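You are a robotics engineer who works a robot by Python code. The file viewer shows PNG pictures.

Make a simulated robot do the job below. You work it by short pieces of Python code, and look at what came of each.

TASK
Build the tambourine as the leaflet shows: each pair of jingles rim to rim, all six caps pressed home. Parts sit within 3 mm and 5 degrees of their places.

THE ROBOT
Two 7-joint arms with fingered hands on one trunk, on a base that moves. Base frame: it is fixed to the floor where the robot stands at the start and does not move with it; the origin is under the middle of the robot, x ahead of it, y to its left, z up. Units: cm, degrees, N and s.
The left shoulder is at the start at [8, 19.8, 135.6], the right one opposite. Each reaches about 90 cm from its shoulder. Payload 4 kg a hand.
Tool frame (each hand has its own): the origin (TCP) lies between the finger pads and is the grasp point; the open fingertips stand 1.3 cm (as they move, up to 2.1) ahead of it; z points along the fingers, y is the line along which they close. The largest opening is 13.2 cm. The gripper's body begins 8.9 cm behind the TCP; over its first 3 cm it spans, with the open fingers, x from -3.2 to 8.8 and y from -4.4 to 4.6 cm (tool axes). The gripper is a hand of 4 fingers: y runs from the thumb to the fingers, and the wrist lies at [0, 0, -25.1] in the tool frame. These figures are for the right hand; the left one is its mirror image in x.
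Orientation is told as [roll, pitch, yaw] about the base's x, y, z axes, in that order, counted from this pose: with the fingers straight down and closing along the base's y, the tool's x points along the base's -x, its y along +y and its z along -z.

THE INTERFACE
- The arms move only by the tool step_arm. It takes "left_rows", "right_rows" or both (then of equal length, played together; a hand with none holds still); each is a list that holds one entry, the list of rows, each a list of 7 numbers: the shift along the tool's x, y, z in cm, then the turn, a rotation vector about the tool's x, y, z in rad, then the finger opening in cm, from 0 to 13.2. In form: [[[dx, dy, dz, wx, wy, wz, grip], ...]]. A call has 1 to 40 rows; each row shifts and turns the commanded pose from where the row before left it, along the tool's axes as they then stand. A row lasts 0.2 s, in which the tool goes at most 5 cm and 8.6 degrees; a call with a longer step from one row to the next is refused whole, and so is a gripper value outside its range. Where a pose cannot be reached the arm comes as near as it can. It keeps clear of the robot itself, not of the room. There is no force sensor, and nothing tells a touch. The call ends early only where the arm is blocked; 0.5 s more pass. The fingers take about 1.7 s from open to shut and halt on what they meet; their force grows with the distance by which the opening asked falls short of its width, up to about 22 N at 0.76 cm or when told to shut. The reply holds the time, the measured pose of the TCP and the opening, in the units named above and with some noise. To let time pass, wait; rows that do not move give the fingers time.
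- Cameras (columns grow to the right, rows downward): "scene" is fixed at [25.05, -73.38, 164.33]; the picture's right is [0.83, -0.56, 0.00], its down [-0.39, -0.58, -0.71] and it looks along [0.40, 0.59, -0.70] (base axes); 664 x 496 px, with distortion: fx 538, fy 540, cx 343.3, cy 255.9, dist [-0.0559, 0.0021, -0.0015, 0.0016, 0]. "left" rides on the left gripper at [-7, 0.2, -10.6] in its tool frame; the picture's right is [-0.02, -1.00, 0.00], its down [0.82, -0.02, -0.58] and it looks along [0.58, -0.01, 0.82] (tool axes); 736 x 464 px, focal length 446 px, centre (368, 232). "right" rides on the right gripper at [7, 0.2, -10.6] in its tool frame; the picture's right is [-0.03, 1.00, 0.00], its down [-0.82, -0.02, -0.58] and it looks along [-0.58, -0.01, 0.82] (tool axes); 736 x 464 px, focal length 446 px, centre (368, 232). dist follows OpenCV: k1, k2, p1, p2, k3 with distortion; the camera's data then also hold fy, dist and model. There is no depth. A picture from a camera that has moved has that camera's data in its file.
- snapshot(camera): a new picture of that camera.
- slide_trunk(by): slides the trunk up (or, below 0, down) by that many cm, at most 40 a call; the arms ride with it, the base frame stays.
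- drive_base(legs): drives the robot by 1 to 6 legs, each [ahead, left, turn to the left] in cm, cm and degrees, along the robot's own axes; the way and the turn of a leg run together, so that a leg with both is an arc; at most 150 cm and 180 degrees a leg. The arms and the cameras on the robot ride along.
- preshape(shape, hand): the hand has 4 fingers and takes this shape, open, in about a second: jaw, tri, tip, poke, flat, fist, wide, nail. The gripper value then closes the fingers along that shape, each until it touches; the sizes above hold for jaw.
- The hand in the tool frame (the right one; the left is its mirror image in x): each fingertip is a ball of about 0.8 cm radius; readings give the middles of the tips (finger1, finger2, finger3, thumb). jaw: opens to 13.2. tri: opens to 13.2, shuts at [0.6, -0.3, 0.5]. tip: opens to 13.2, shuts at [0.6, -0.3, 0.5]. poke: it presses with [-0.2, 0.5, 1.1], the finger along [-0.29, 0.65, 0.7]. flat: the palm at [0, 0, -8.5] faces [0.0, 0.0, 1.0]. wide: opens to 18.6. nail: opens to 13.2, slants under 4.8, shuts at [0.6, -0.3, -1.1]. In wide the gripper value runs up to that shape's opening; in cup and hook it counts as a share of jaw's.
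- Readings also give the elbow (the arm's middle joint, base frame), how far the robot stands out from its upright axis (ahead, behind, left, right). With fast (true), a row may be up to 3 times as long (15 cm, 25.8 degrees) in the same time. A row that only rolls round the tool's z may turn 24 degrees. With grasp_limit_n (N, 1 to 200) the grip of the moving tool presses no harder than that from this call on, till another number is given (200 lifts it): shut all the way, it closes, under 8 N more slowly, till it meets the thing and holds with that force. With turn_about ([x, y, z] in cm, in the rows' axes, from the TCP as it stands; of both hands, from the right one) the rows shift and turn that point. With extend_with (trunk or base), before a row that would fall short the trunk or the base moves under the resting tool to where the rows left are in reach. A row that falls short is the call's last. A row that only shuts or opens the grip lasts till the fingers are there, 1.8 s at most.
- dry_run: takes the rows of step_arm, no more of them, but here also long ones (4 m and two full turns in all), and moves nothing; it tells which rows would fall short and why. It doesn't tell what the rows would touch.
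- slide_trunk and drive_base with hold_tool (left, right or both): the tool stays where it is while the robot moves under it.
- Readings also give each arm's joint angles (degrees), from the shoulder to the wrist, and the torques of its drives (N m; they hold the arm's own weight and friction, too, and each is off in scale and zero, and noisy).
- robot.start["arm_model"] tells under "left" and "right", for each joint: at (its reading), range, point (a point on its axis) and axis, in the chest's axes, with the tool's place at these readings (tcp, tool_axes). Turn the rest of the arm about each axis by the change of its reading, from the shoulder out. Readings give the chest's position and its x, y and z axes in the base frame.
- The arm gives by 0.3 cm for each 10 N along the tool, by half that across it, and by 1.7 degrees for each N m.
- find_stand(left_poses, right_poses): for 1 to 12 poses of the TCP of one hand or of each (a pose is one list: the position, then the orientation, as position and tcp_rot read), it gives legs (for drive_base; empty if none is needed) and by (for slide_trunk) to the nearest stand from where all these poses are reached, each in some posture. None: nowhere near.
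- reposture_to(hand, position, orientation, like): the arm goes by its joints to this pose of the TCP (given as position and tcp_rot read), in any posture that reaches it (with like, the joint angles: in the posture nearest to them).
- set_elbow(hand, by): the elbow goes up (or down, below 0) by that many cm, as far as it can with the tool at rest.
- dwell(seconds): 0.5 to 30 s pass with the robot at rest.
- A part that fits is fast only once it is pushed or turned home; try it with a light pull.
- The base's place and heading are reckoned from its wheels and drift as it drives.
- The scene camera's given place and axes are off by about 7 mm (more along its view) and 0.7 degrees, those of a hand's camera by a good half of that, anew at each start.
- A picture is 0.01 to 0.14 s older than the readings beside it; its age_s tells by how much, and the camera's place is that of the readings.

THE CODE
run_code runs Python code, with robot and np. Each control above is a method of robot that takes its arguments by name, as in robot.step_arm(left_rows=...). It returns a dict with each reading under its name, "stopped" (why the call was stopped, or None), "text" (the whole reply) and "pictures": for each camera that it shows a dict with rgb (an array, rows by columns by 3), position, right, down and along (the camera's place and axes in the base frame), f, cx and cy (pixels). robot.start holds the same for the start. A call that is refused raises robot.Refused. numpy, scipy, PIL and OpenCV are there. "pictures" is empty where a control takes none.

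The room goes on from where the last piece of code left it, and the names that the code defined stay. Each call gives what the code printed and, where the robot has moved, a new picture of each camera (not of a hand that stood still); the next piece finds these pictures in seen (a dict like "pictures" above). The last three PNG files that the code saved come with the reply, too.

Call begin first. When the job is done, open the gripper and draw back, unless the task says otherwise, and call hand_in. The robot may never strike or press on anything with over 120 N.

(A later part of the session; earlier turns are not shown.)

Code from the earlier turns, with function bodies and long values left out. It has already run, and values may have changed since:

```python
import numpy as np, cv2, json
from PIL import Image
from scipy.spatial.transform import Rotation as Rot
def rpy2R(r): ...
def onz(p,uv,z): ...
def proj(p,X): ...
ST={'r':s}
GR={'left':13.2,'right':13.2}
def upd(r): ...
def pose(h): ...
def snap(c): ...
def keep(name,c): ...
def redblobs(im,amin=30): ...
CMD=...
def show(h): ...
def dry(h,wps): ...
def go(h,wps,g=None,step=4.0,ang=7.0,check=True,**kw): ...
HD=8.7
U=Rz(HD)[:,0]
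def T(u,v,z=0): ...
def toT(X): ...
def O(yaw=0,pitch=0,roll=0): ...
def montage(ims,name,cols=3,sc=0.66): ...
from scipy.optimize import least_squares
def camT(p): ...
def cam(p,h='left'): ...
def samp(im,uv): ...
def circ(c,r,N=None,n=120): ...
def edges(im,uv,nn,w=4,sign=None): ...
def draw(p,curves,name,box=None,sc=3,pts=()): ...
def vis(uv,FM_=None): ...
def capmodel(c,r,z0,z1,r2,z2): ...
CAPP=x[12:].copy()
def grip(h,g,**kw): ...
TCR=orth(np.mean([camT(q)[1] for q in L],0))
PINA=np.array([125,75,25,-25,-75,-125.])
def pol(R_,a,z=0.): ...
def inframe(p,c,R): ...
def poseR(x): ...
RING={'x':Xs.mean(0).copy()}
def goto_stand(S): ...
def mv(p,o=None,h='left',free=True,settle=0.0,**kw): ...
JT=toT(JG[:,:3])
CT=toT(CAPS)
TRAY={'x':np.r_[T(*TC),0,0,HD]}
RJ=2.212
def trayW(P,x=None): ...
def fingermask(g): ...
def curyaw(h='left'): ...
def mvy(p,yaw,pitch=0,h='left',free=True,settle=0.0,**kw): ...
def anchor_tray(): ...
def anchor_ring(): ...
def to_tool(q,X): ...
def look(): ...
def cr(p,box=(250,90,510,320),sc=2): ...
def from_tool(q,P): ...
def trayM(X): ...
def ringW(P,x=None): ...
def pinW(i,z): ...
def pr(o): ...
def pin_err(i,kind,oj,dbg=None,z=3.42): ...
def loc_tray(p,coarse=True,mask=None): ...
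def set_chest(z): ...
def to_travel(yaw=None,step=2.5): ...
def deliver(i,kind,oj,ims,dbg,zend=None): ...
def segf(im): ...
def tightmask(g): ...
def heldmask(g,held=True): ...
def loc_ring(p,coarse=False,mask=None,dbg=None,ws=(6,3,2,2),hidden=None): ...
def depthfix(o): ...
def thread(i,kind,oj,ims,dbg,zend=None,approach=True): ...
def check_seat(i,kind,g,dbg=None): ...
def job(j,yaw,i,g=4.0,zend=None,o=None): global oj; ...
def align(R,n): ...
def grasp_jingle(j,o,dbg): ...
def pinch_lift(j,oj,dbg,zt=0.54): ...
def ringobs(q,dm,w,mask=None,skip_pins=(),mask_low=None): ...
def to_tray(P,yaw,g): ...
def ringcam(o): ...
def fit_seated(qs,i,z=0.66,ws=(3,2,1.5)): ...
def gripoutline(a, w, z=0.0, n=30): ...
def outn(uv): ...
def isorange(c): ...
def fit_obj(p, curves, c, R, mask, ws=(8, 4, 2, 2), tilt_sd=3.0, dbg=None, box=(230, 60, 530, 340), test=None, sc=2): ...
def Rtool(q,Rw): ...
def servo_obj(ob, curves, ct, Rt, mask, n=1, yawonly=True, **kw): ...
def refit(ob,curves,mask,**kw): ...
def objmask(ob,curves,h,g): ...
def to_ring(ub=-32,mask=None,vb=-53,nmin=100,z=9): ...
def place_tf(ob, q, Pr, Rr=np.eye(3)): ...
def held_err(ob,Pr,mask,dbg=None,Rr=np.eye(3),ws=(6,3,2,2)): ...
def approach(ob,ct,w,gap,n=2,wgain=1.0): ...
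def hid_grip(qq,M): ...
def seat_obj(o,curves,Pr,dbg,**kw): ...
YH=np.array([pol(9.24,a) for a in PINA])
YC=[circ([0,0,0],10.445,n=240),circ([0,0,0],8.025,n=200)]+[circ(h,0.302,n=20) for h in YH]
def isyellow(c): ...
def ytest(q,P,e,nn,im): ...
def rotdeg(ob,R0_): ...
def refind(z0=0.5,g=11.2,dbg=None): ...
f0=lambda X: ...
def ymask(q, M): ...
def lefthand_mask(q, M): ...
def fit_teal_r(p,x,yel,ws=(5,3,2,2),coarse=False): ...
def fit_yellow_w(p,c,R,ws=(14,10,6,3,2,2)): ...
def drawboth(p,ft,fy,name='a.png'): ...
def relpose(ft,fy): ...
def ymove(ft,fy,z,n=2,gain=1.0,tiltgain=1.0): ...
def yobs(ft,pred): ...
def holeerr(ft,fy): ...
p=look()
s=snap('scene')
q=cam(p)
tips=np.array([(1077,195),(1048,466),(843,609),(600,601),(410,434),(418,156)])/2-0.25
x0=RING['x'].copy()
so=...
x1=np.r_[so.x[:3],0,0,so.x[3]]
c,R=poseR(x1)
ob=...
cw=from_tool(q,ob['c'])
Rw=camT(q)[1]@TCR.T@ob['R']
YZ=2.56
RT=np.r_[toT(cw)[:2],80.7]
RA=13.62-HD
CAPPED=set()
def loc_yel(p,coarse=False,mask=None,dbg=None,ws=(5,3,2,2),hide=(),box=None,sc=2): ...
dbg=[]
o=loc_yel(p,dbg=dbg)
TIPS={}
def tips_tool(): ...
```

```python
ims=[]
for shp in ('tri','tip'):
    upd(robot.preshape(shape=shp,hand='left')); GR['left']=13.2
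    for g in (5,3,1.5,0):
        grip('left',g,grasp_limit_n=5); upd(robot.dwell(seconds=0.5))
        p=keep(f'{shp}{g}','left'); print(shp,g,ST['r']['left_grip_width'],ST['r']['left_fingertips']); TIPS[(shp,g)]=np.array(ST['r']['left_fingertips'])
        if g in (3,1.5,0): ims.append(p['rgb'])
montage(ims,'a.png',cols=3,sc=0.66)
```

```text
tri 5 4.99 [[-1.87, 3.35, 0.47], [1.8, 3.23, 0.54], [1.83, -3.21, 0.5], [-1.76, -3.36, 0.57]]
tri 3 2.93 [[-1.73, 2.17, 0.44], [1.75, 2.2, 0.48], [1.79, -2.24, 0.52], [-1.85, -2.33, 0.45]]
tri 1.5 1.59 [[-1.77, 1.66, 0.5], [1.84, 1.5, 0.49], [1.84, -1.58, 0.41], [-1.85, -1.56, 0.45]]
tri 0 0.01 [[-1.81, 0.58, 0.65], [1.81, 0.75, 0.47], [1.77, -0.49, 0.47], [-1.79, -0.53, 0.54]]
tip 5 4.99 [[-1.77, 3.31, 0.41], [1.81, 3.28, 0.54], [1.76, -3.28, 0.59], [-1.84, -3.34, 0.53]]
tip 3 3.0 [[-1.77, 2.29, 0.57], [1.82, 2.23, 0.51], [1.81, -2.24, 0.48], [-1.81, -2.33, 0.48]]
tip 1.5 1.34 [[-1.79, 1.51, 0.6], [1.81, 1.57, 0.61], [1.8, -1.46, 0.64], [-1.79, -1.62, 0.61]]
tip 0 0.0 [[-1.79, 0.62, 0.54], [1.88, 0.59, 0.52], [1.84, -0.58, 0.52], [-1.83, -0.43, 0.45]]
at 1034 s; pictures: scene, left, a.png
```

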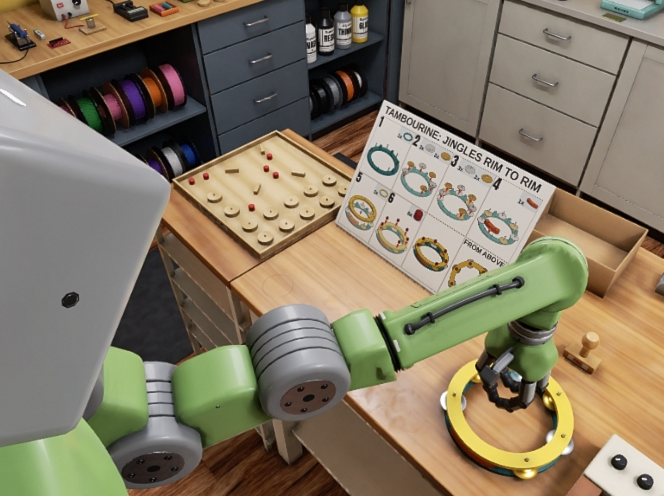

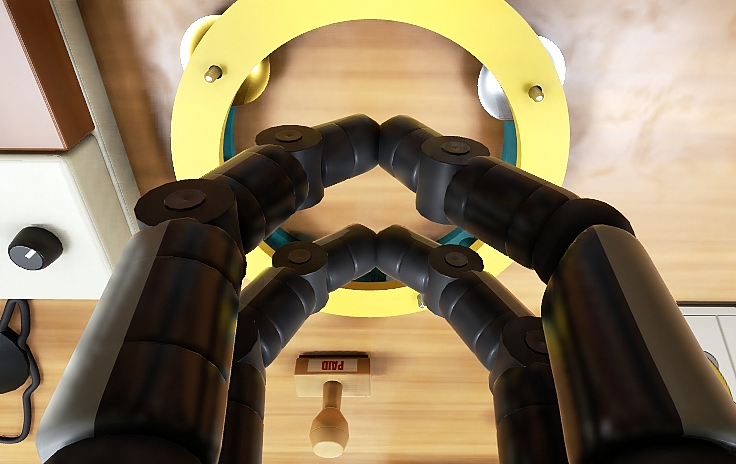

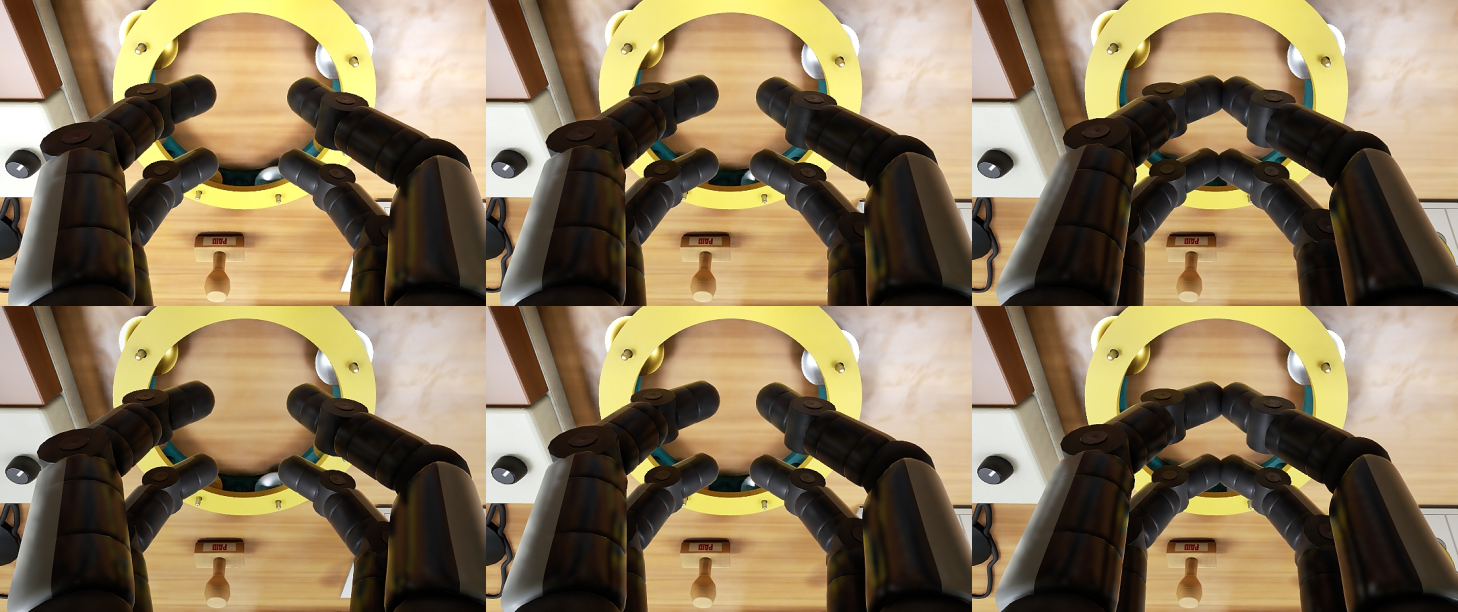

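```python
upd(robot.preshape(shape='jaw',hand='left')); GR['left']=13.2
grip('left',13.2,grasp_limit_n=200)
print(toT(CMD['left'][0]),curyaw('left'))
for wps in ([(T(10,-45,95),O(-200,15)),(T(14,-38,92),O(-240,35)),(T(15,-39,86.5),O(-265,52))],
            [(T(10,-45,95),O(-200,15)),(T(10,-40,92),O(-225,35)),(T(9,-41,86.5),O(-235,52))],
            [(T(6,-55,95),O(-180,20)),(T(1,-55,90),O(-180,45)),(T(1,-55,86),O(-180,55))]):
    print(dry('left',wps))
```

```text
[ 12.42 -57.15  93.68] -180.08208844766898
every row is in reach
every row is in reach
every row is in reach
at 1035 s; pictures: scene, left
```

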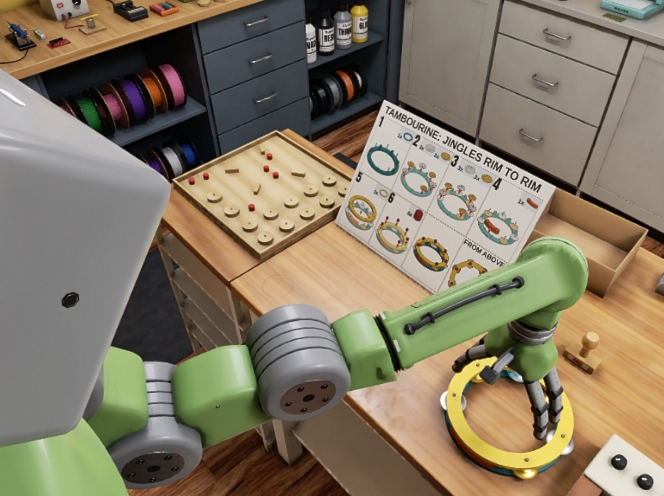

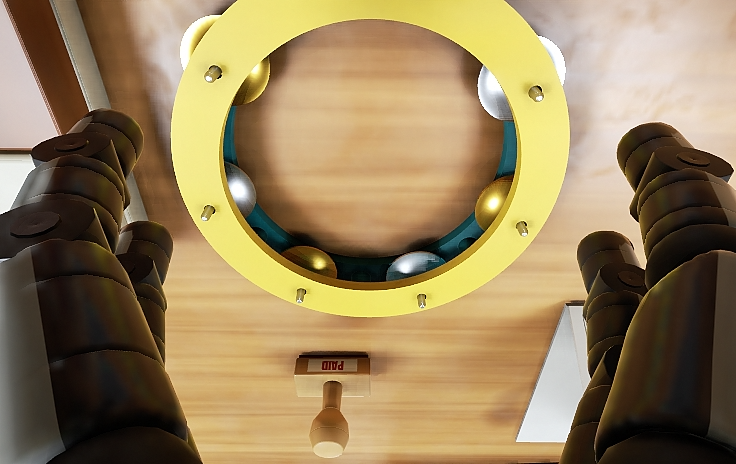

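```python
go('left',[(T(10,-45,95),O(-200,15)),(T(13,-39,93),O(-240,35)),(T(14,-40,91),O(-262,50))],step=3)
print(toT(ST['r']['left_elbow'])); show('left')
mv(T(14,-41,86.8),O(-262,52),step=1.5,settle=0.6); show('left'); print(toT(ST['r']['left_elbow']))
p=keep('lowL','left'); I=p['rgb'][::-1,::-1]
Image.fromarray(I).resize((1472,928),Image.BICUBIC).save('a.png'); print(toT(cam(p)['position']))
```

```text
[-17.7  -30.35 106.29]
left [67.27, -26.47, 90.95] [0.0, 50.2, 113.7] err [ 0.09  0.   -0.05] [-0.18 -0.08 -0.06] grip 13.17 j [17.5, 7.4, 59.9, 30.9, 97.1, -128.6, -133.7] t 1039.0
left [67.32, -27.56, 86.8] [-0.5, 52.0, 113.3] err [-0.09 -0.08  0.  ] [ 0.08 -0.19 -0.05] grip 13.17 j [17.0, 7.7, 53.8, 30.5, 93.8, -121.7, -142.6] t 1040.5
[-18.33 -30.58 104.82]
[ 11.49 -28.23  87.81]
at 1041 s; pictures: scene, left, a.png
```

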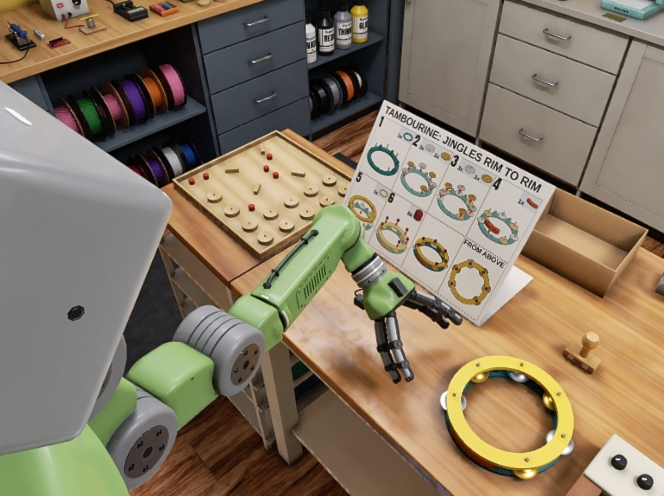

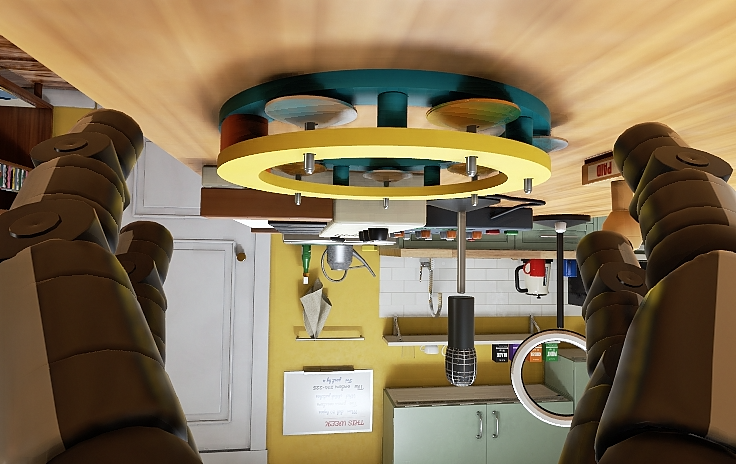

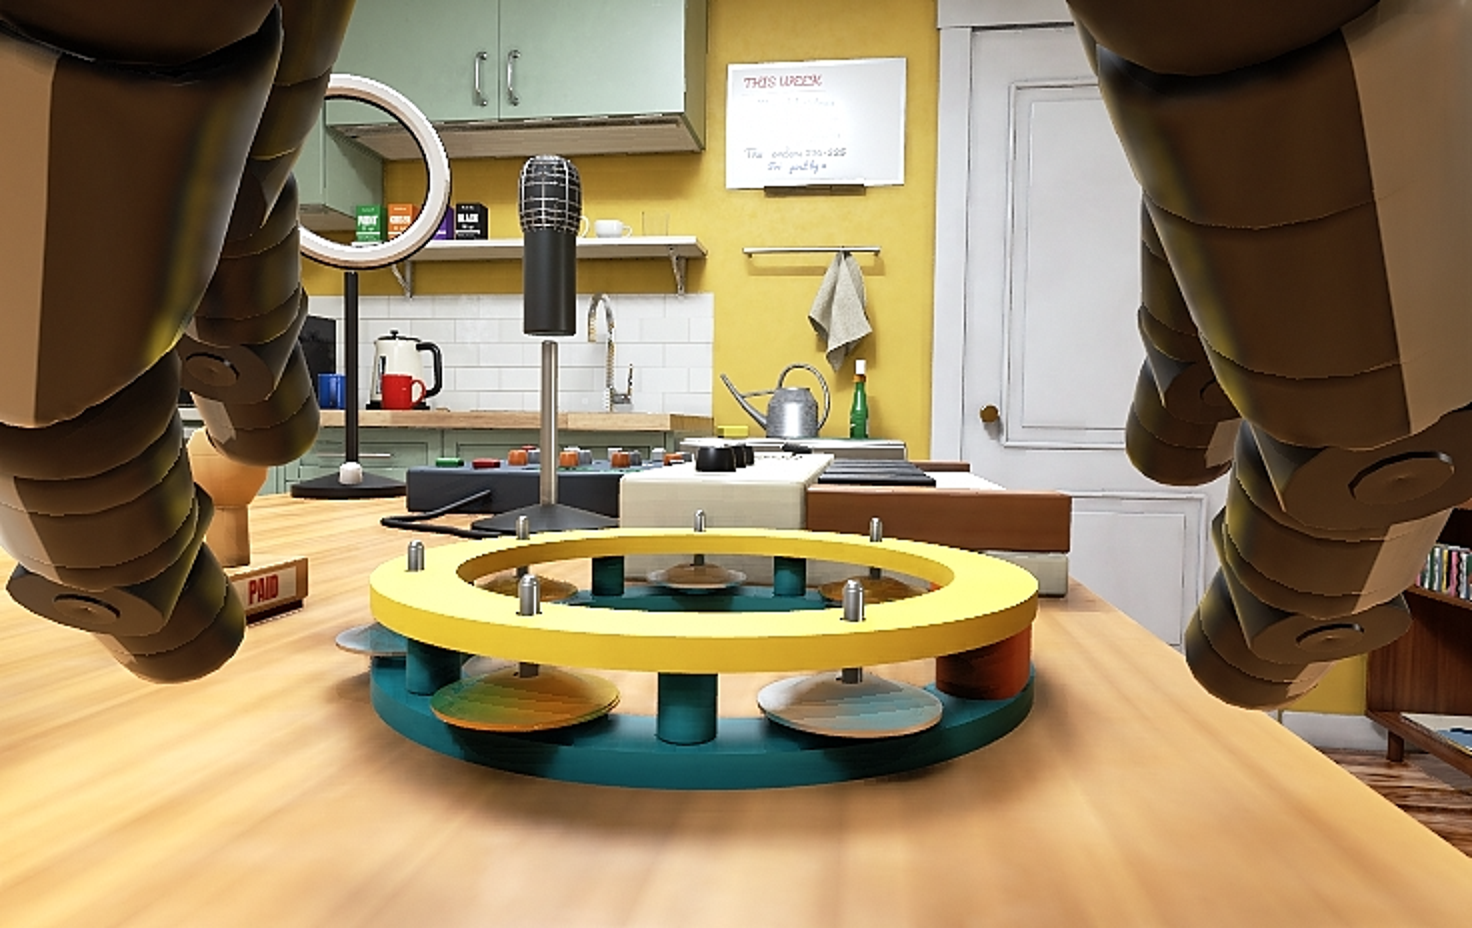

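```python
x_keep=RING['x'].copy(); dbg=[]
o=loc_yel(p,dbg=dbg,ws=(6,3,2,2)); pr(o)
qq=inframe(o['q'],*poseR(RING['x']))
cs=[circ(pol(9.24,a,0.66),RJ,n=60) for a in PINA]+[circ([0,0,0],10.44,n=200),circ([0,0,YZ],10.44,n=200)]+[circ(pol(9.24,a,3.42),0.14,n=6) for a in PINA]
I=draw(qq,cs,None,(200,55,590,220),4)[::-1,::-1]
I2=cr(p,(200,55,590,220),4)[::-1,::-1]
Image.fromarray(np.vstack([I,I2])).save('a.png'); RING['x']=x_keep
```

```text
{'d': array([ 0.1 , -0.1 , -0.02,  0.02,  0.08, -0.02]), 'med': 0.19, 'n': 473, 'nh': 65}
at 1041 s; pictures: a.png
```

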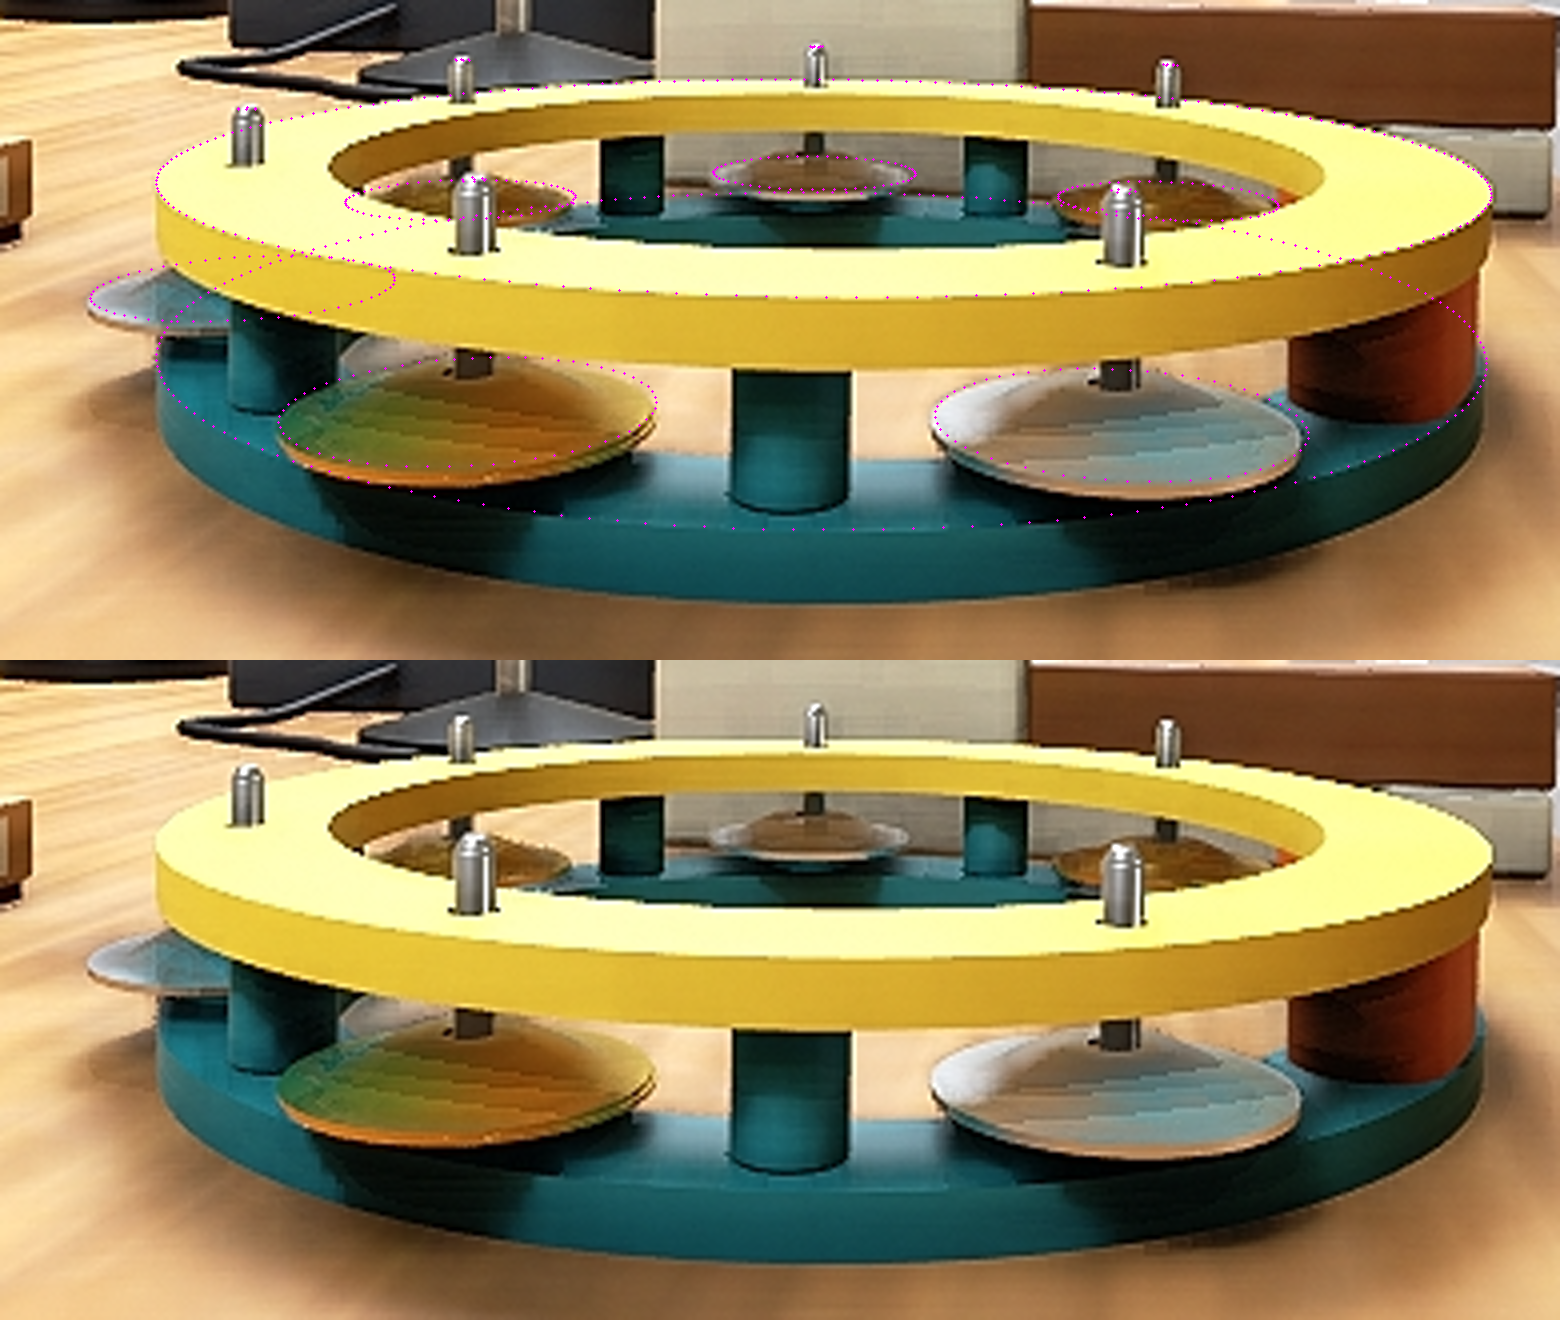

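```python
anchor_ring()
go('left',[(T(13,-39,93),O(-250,40)),(T(11,-43,94),O(-210,15)),(T(11,-46,92),O(-180,0))],step=3)
to_travel(-180,step=3)
grip('left',3.0)
P=CT[4]
goto_stand(T(min(-30.8,P[0]-58),P[1]-22))
mvy(trayW(P)+[0,0,9]-3*U,-180,settle=0.6); p=keep('tray_c0','left'); q=cam(p)
cs=[trayW(circ(np.r_[JT[j][:2],81.5],1.8,n=40)) for j in range(len(JT))]+[trayW(capmodel(c,*CAPP))[::3] for c in CT]
cs=[c for c in cs if (((c-q['position'])@q['along'])>2).all()]
draw(q,cs,'a.png',sc=2); show('left'); print(np.round(JT,2) if not isinstance(JT,dict) else JT)
```

```text
left [45.66, 45.25, 90.53] [-0.1, 0.1, -164.1] err [-0.01 -0.   -0.19] [ 0.06 -0.03  0.08] grip 3.07 j [-0.5, -0.4, 82.9, 22.7, 48.6, -132.5, -42.4] t 1053.7
[[37.97 11.43 81.61]
 [38.02  5.41 82.1 ]
 [31.73 11.37 81.61]
 [31.8   5.32 82.1 ]
 [25.41 11.3  82.1 ]
 [25.47  5.26 81.61]
 [19.15 11.17 82.1 ]
 [19.14  5.21 81.61]
 [12.71 26.04 82.1 ]
 [12.78 18.51 81.61]
 [12.85 11.17 82.1 ]
 [12.91  5.13 81.61]]
at 1054 s; pictures: scene, right, left, a.png
```

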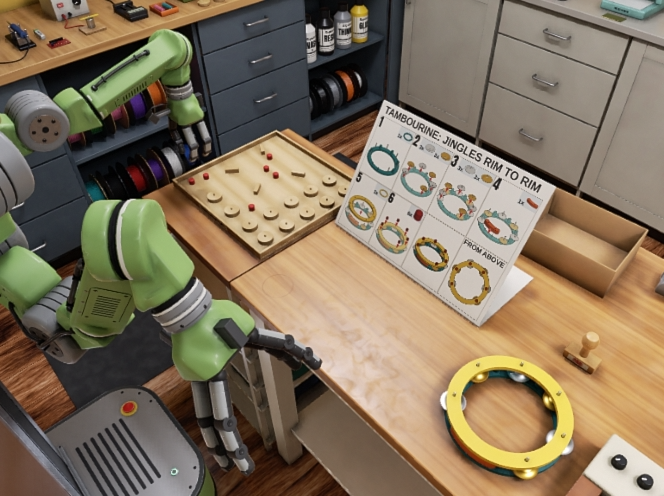

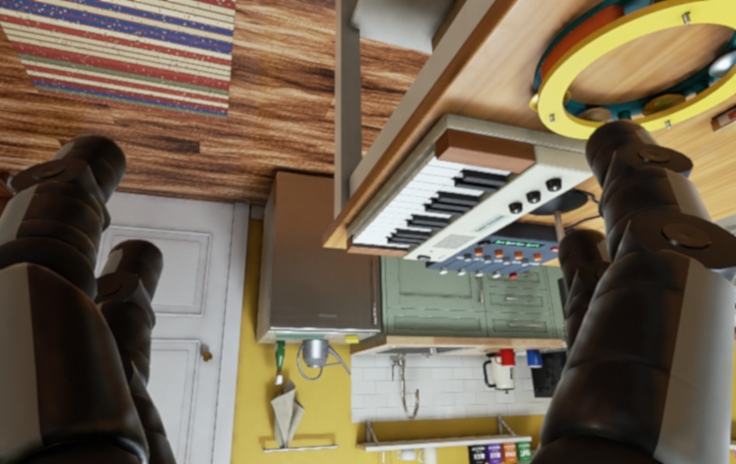

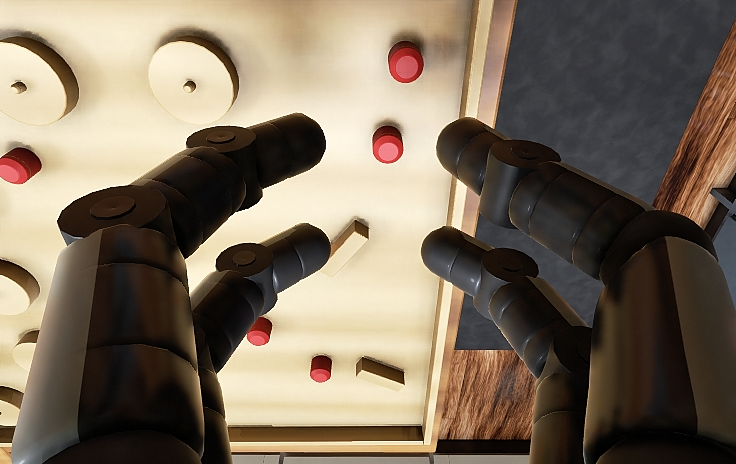

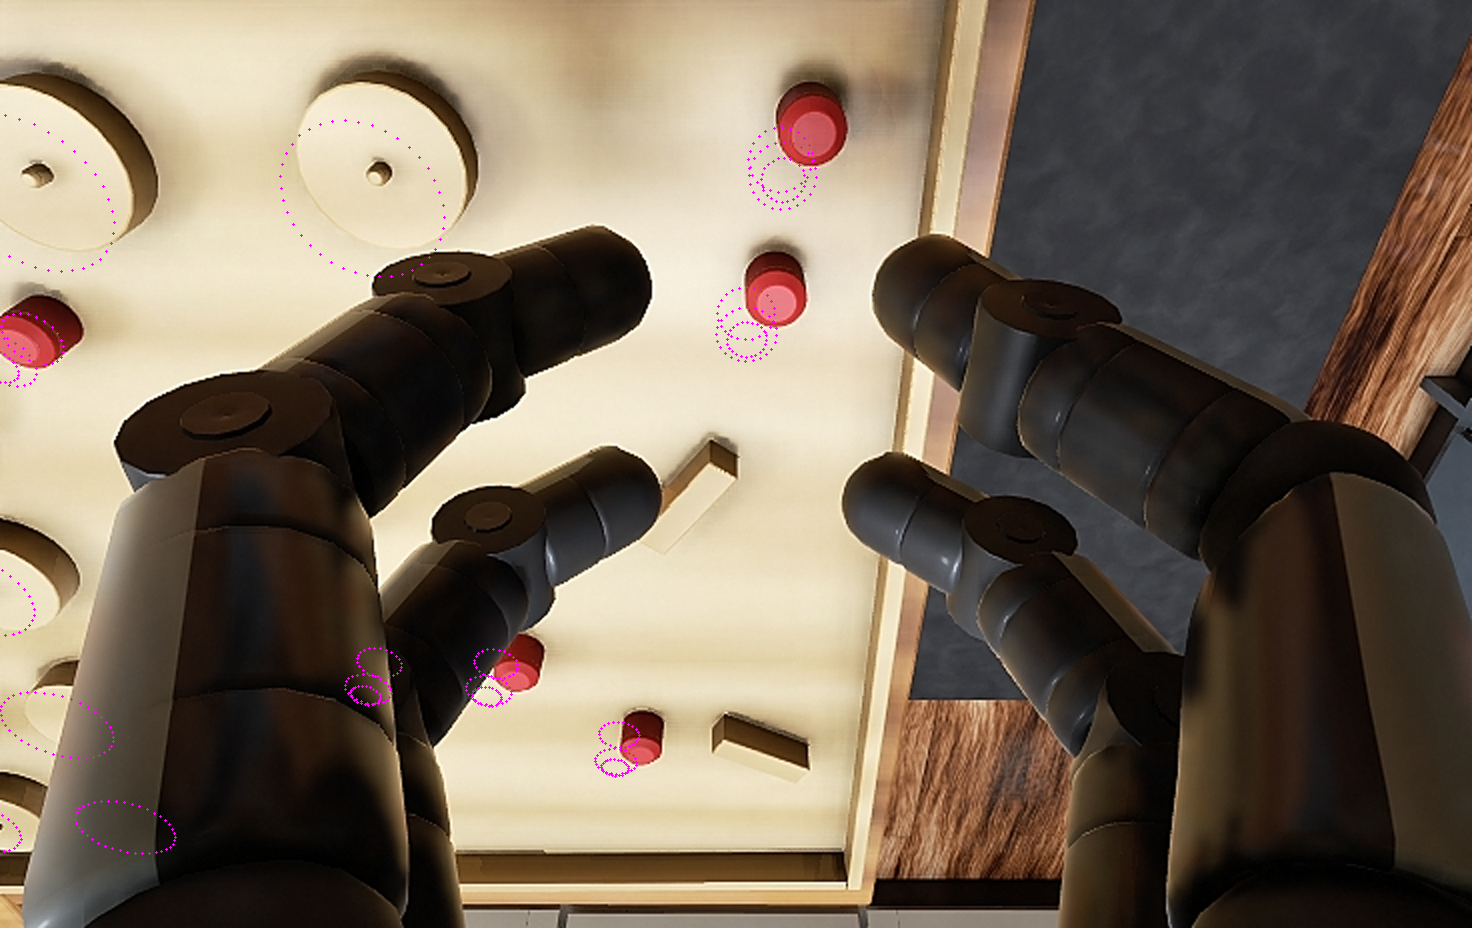

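```python
CR,CH,CS,CR2=0.735,1.41,1.16,0.48
CM=np.vstack([circ([0,0,0],CR,n=48),circ([0,0,CS],CR,n=48),circ([0,0,CH],CR2,n=48)]); CTOP=circ([0,0,CH],CR2,n=40); CSH=circ([0,0,CS],CR,n=48)
def isred(c): return (c[...,0]>c[...,1]*1.45+8)&(c[...,0]>c[...,2]*1.3+5)&(c[...,1]-c[...,2]<0.17*c[...,0]+4)
def hullpoly(uv):
    H=uv[cv2.convexHull(uv.astype(np.float32),returnPoints=False)[:,0]]; t=np.roll(H,-1,0)-H; L=np.linalg.norm(t,axis=1); k=L>1e-6; H,t,L=H[k],t[k],L[k]
    n=np.c_[t[:,1],-t[:,0]]/L[:,None]; n*=np.sign(((H-H.mean(0))*n).sum(1))[:,None]; return H,t,L,n
def hullsamp(uv,ds=1.5):
    H,t,L,n=hullpoly(uv); S=np.r_[0,np.cumsum(L)]; s=np.arange(0,S[-1],ds); k=np.searchsorted(S,s,'right')-1
    return H[k]+t[k]*((s-S[k])/L[k])[:,None],n[k]
def hulldist(uv,e):
    H,t,L,n=hullpoly(uv); return (e@n.T-(H*n).sum(1)).max(1)
def capobs(q,im,w,mask):
    uv,nn=hullsamp(proj(q,CM)); e,g=edges(im,uv,nn,w); a=samp(im,(e-2*nn)[None])[0]; b=samp(im,(e+2*nn)[None])[0]
    ok=(g>5)&vis(uv,mask)&isred(a)&~isred(b)
    u2=proj(q,CTOP); n2=outn(u2); e2,g2=edges(im,u2,n2,min(w,3)); a=samp(im,(e2-2*n2)[None])[0]; b=samp(im,(e2+2*n2)[None])[0]
    ok2=(g2>3)&vis(u2,mask)&isred(a)&isred(b)&(hulldist(proj(q,CM),u2)<-3.5)
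    return e[ok],CTOP[ok2],e2[ok2],n2[ok2]
def capres(q,ob):
    e,P2,e2,n2=ob
    return np.r_[hulldist(proj(q,CM),e) if len(e) else [],((np.atleast_2d(proj(q,P2))-e2)*n2).sum(1) if len(P2) else []]
def fit_cap(q0,c,R,mask,ws=(8,4,2,2),tilt_sd=5.,zsd=None,dbg=None,sc=5):
    # q0 camera in any frame; c = middle of the cap's bottom, R[:,2] = its axis
    im=q0['rgb']; x=np.zeros(5); c=np.array(c,float)
    def cr_(y): return c+R@y[:3],R@Rot.from_rotvec(np.radians([y[3],y[4],0])).as_matrix()
    for w in ws:
        ob=capobs(inframe(q0,*cr_(x)),im,w,mask)
        so=least_squares(lambda y:np.r_[capres(inframe(q0,*cr_(y)),ob),y[3:]/(tilt_sd if w<6 else min(tilt_sd,1)),y[2]/(zsd or (1 if w<6 else 0.2)),y[:2]/2],x,loss='soft_l1',f_scale=0.5,diff_step=None,x_scale=[1,1,1,30,30]); x=so.x
    c1,R1=cr_(x); q=inframe(q0,c1,R1)
    if dbg is not None:
        m=proj(q,[0,0,0.7]); m=np.clip(m,[50,50],[686,414]).round(); dbg.append(draw(q,[CM[::2]],None,(m[0]-50,m[1]-50,m[0]+50,m[1]+50),sc,pts=np.vstack([ob[0],ob[2]])))
    return dict(c=c1,R=R1,med=round(float(np.median(abs(so.fun))),2),n=len(ob[0]),n2=len(ob[1]),dx=x)
CAPLEFT=set(range(6))
def loc_caps(p,mask=None,rng=3.0):
    q=cam(p); mask=tightmask(GR['left']) if mask is None else mask
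    B=[onz(q,c,81.35) for c,a in redblobs(p['rgb'],80)]; ids=sorted(CAPLEFT); Pw=np.array([trayW(CT[j]) for j in ids]); best=(-1,None)
    for b in B:
        for a in Pw:
            d=(b-a)[:2]
            if np.linalg.norm(d)<rng:
                s_=sum(np.exp(-min(np.linalg.norm((bb-aa)[:2]-d) for aa in Pw)**2/0.3) for bb in B)-0.01*np.linalg.norm(d)
                if s_>best[0]: best=(s_,d)
    x=TRAY['x'].copy(); x[:2]+=best[1]; x[2]=81.8; x[3:5]=0; xp=x.copy()
    def qf(y,j): return inframe(q,trayW(np.r_[CT[j][:2],80.5],y),poseR(y)[1])
    for w in (8,4,2,2):
        obs={j:capobs(qf(x,j),p['rgb'],w,mask) for j in ids if ((trayW(CT[j],x)-q['position'])@q['along'])>6}; obs={j:o for j,o in obs.items() if len(o[0])>15}
        so=least_squares(lambda y:np.concatenate([capres(qf(y,j),o) for j,o in obs.items()]+[[(y[2]-81.8)/0.03,y[3]/0.02,y[4]/0.02,(y[5]-xp[5])/0.1]]),x,loss='soft_l1',f_scale=0.5); x=so.x
    d=x-TRAY['x']; TRAY['x']=x
    return dict(d=np.round(d,2),med=round(float(np.median(abs(so.fun))),2),n={j:len(o[0]) for j,o in obs.items()},q=q)
o=loc_caps(p); pr(o); q=o['q']; dbg=[]
for j in (4,5,3):
    f=fit_cap(q,trayW(np.r_[CT[j][:2],80.5]),np.eye(3),tightmask(3),dbg=dbg,tilt_sd=30); print(j,f['dx'],f['med'],f['n'],f['n2'])
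montage(dbg,'a.png',3,1)
print('support',[np.round(trayM(onz(q,np.array(uv)/2,81.67)),2) for uv in ((712,458),(738,478),(665,553),(642,535))])
print('wall',[np.round(trayM(onz(q,np.array(uv)/2,81.7)),2) for uv in ((958,10),(935,230),(878,600),(860,880))])
```

```text
{'d': array([-0.75,  0.72,  0.02,  0.02, -0.04,  1.33]), 'med': 0.26, 'n': {0: 29, 1: 26, 3: 65, 4: 74, 5: 79}}
4 [-0.08 -0.04  0.15 -0.28  0.44] 0.1 75 26
5 [-0.05 -0.04  0.2  -0.4   0.4 ] 0.17 83 40
3 [-0.16  0.15  0.21 -0.17 -0.5 ] 0.1 66 16
support [array([20.47, 33.3 , 81.65]), array([21.15, 34.01, 81.65]), array([23.92, 31.88, 81.65]), array([23.23, 31.24, 81.65])]
wall [array([ 9.43, 38.32, 81.69]), array([13.99, 38.49, 81.68]), array([25.8 , 38.35, 81.68]), array([41.86, 39.2 , 81.66])]
at 1054 s; pictures: a.png
```

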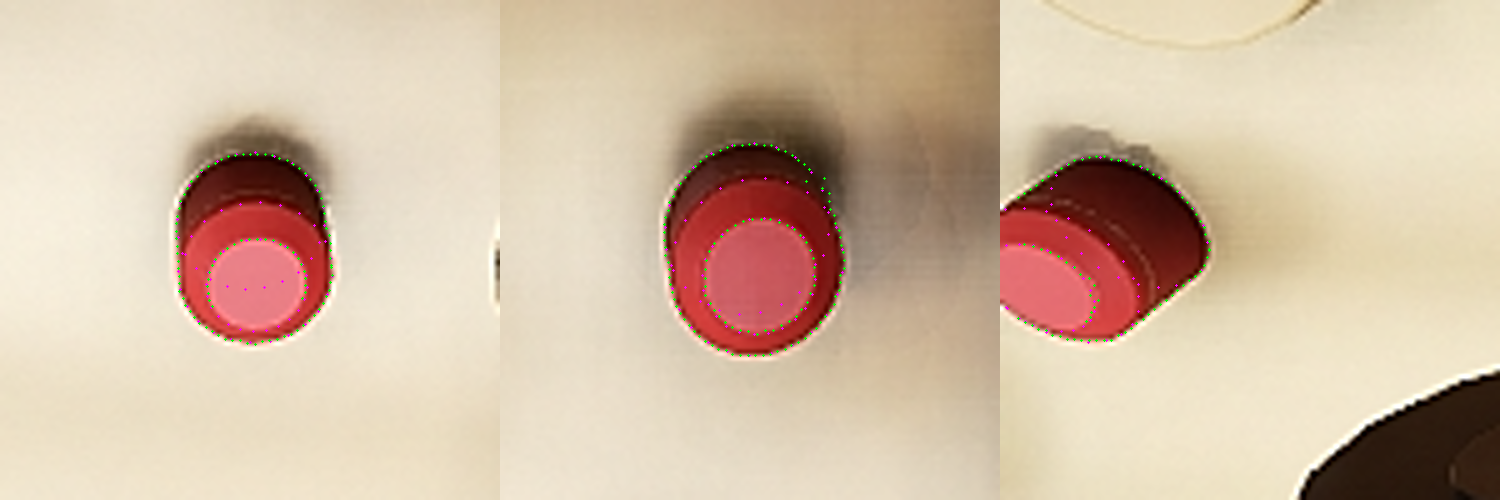

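```python
anchor_tray(); print('HD',HD)
def handpts(g):
    y=g/2+0.8; k1=np.interp(g,[0,3.2,5.5,13.2],[2.4,3.85,4.75,7.6]); k2=np.interp(g,[0,3.2,5.5,13.2],[3.9,4.65,5.3,6.8]); z1=np.interp(g,[0,3.2,13.2],[-0.9,-1.15,-1.7])
    P=[];Rr=[]
    for a in(-1.8,1.8):
        for b in(-1,1):
            ch=[((a,b*y,0.5),0.82),((a,b*k1,z1),0.92),((a,b*k2,-4.4),1.1),((a,b*k2*0.78,-7.5),1.2)]
            for (c0,r0),(c1,r1) in zip(ch[:-1],ch[1:]):
                for t in np.linspace(0,1,7): P.append(np.array(c0)*(1-t)+np.array(c1)*t); Rr.append(r0*(1-t)+r1*t)
            for s_ in(-0.92,0.92):
                for k in circ(np.array([a+s_,b*k1,z1]),0.92,np.array([1.,0,0]),16): P.append(k); Rr.append(0)
    return np.array(P),np.array(Rr)
def boxd(P,lo,hi): return np.linalg.norm(np.maximum(np.maximum(np.array(lo)-P,P-np.array(hi)),0),axis=1)
def cyld(P,c,r,zt): return np.hypot(np.maximum(np.hypot(P[:,0]-c[0],P[:,1]-c[1])-r,0),np.maximum(P[:,2]-zt,0))
NP_=np.array([-1.8,0,0.5]); GH=0.93
def trayclear(j,yaw,pitch,g,others):
    R=rpy2R((0,pitch,yaw)); P,Rr=handpts(g); P=(P-NP_)@R.T+np.r_[CT[j][:2],80.5+GH]
    D={'lw':boxd(P,(8,38.3,80),(43,39.3,81.7)),'fw':boxd(P,(8,0,80),(9.0,39,81.7))}
    for k in others: D[f'c{k}']=cyld(P,CT[k],0.74,81.91)
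    D['ped']=np.min([np.minimum(cyld(P,c,1.9,81.5),cyld(P,c,0.3,82.5)) for c in JT],0)
    for sx in(-1,1):
        for sy in(-1,1):
            d=np.array([sx,sy])/2**.5; Q=P[:,:2]-[29.47,27.01]; D[f's{sx}{sy}']=boxd(np.c_[Q@d,Q@[-d[1],d[0]],P[:,2]],(6.9,-1.1,80),(11.2,1.1,81.67))
    k=min(D,key=lambda k:(D[k]-Rr).min()); return round(float((D[k]-Rr).min()),2),k
for j,oth in ((4,[5,3]),(5,[]),(5,[4]),(3,[]),(2,[1,0]),(1,[0]),(0,[])):
    for pt in (0,15,25):
        print(j,oth,pt,[(y,)+trayclear(j,y,pt,2.3,oth) for y in range(-255,-119,15) if trayclear(j,y,pt,2.3,oth)[0]>0.15])
```

```text
HD 17.06638888776258
4 [5, 3] 0 [(-255, 0.18, 'c5'), (-240, 0.5, 's-11'), (-210, 0.29, 'lw')]
4 [5, 3] 15 [(-240, 0.56, 'lw'), (-225, 0.2, 'lw')]
4 [5, 3] 25 [(-240, 0.37, 'lw'), (-150, 0.41, 'lw'), (-135, 0.35, 'c5')]
5 [] 0 []
5 [] 15 []
5 [] 25 []
5 [4] 0 []
5 [4] 15 []
5 [4] 25 []
3 [] 0 [(-165, 0.2, 's-1-1'), (-150, 0.29, 'ped')]
3 [] 15 [(-240, 0.16, 'ped'), (-180, 0.72, 'ped'), (-165, 0.34, 'ped'), (-150, 0.17, 'ped')]
3 [] 25 [(-255, 0.34, 'ped'), (-240, 0.77, 'ped'), (-225, 0.63, 'ped'), (-210, 0.58, 'ped'), (-195, 0.59, 'ped'), (-180, 0.78, 'ped'), (-165, 0.35, 'ped')]
2 [1, 0] 0 [(-255, 0.5, 's1-1'), (-210, 0.17, 's1-1')]
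2 [1, 0] 15 [(-255, 0.63, 's-1-1'), (-240, 0.42, 's-1-1'), (-210, 0.24, 'c1'), (-150, 0.51, 's1-1')]
2 [1, 0] 25 [(-255, 0.67, 's-1-1'), (-240, 0.24, 's-1-1'), (-225, 0.64, 's1-1'), (-165, 0.21, 'c1'), (-150, 0.8, 'c1'), (-135, 0.26, 'c1'), (-120, 0.22, 'c1')]
1 [0] 0 [(-255, 1.11, 's1-1'), (-240, 0.79, 'c0'), (-225, 0.83, 'c0'), (-210, 0.75, 'c0'), (-195, 0.44, 'c0'), (-150, 0.17, 'c0'), (-135, 1.05, 'c0'), (-120, 0.37, 'c0')]
1 [0] 15 [(-255, 1.14, 'c0'), (-240, 0.58, 'c0'), (-225, 0.8, 'c0'), (-210, 0.96, 'c0'), (-195, 0.99, 'c0'), (-180, 0.48, 'c0'), (-150, 0.38, 'c0'), (-135, 1.2, 'c0'), (-120, 0.56, 'c0')]
1 [0] 25 [(-255, 0.93, 'c0'), (-240, 0.39, 'c0'), (-225, 0.78, 'c0'), (-210, 1.09, 'c0'), (-195, 1.39, 'c0'), (-180, 0.93, 'c0'), (-165, 0.63, 'c0'), (-150, 0.86, 'c0'), (-135, 1.55, 'c0'), (-120, 1.02, 'c0')]
0 [] 0 []
0 [] 15 [(-135, 0.18, 's11')]
0 [] 25 [(-165, 0.21, 's11'), (-150, 0.46, 's11'), (-135, 0.65, 's11'), (-120, 0.46, 's11')]
at 1054 s; pictures: none, as the robot has not moved
```

```python
mvy(T(9.5,34.5,87.5),-180,settle=0.6); p1=keep('corner1','left'); pr(loc_caps(p1)); q1=cam(p1)
Image.fromarray(p1['rgb']).resize((1472,928),Image.BICUBIC).save('a.png')
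mvy(T(11.5,33,86.5),-240,25,settle=0.6); p2=keep('corner2','left'); q2=cam(p2)
Image.fromarray(p2['rgb']).resize((1472,928),Image.BICUBIC).save('b.png'); dbg=[]
for q in (q1,q2):
  for j in (4,5):
    f=fit_cap(q,trayW(np.r_[CT[j][:2],80.5]),np.eye(3),tightmask(3),dbg=dbg,tilt_sd=30); print(j,f['dx'],f['med'],f['n'],f['n2'])
```

```text
{'d': array([ 0.07,  0.01,  0.02, -0.01, -0.08,  0.  ]), 'med': 0.26, 'n': {0: 39, 1: 48, 3: 40, 4: 76}}
4 [-0.18 -0.07  0.24 -0.04 -0.29] 0.12 77 22
5 [0. 0. 0. 0. 0.] 0.0 0 0
4 [-0.09 -0.12  0.15 -0.55 -0.77] 0.12 109 21
5 [0. 0. 0. 0. 0.] 0.0 0 0
at 1058 s; pictures: scene, left, a.png, b.png
```

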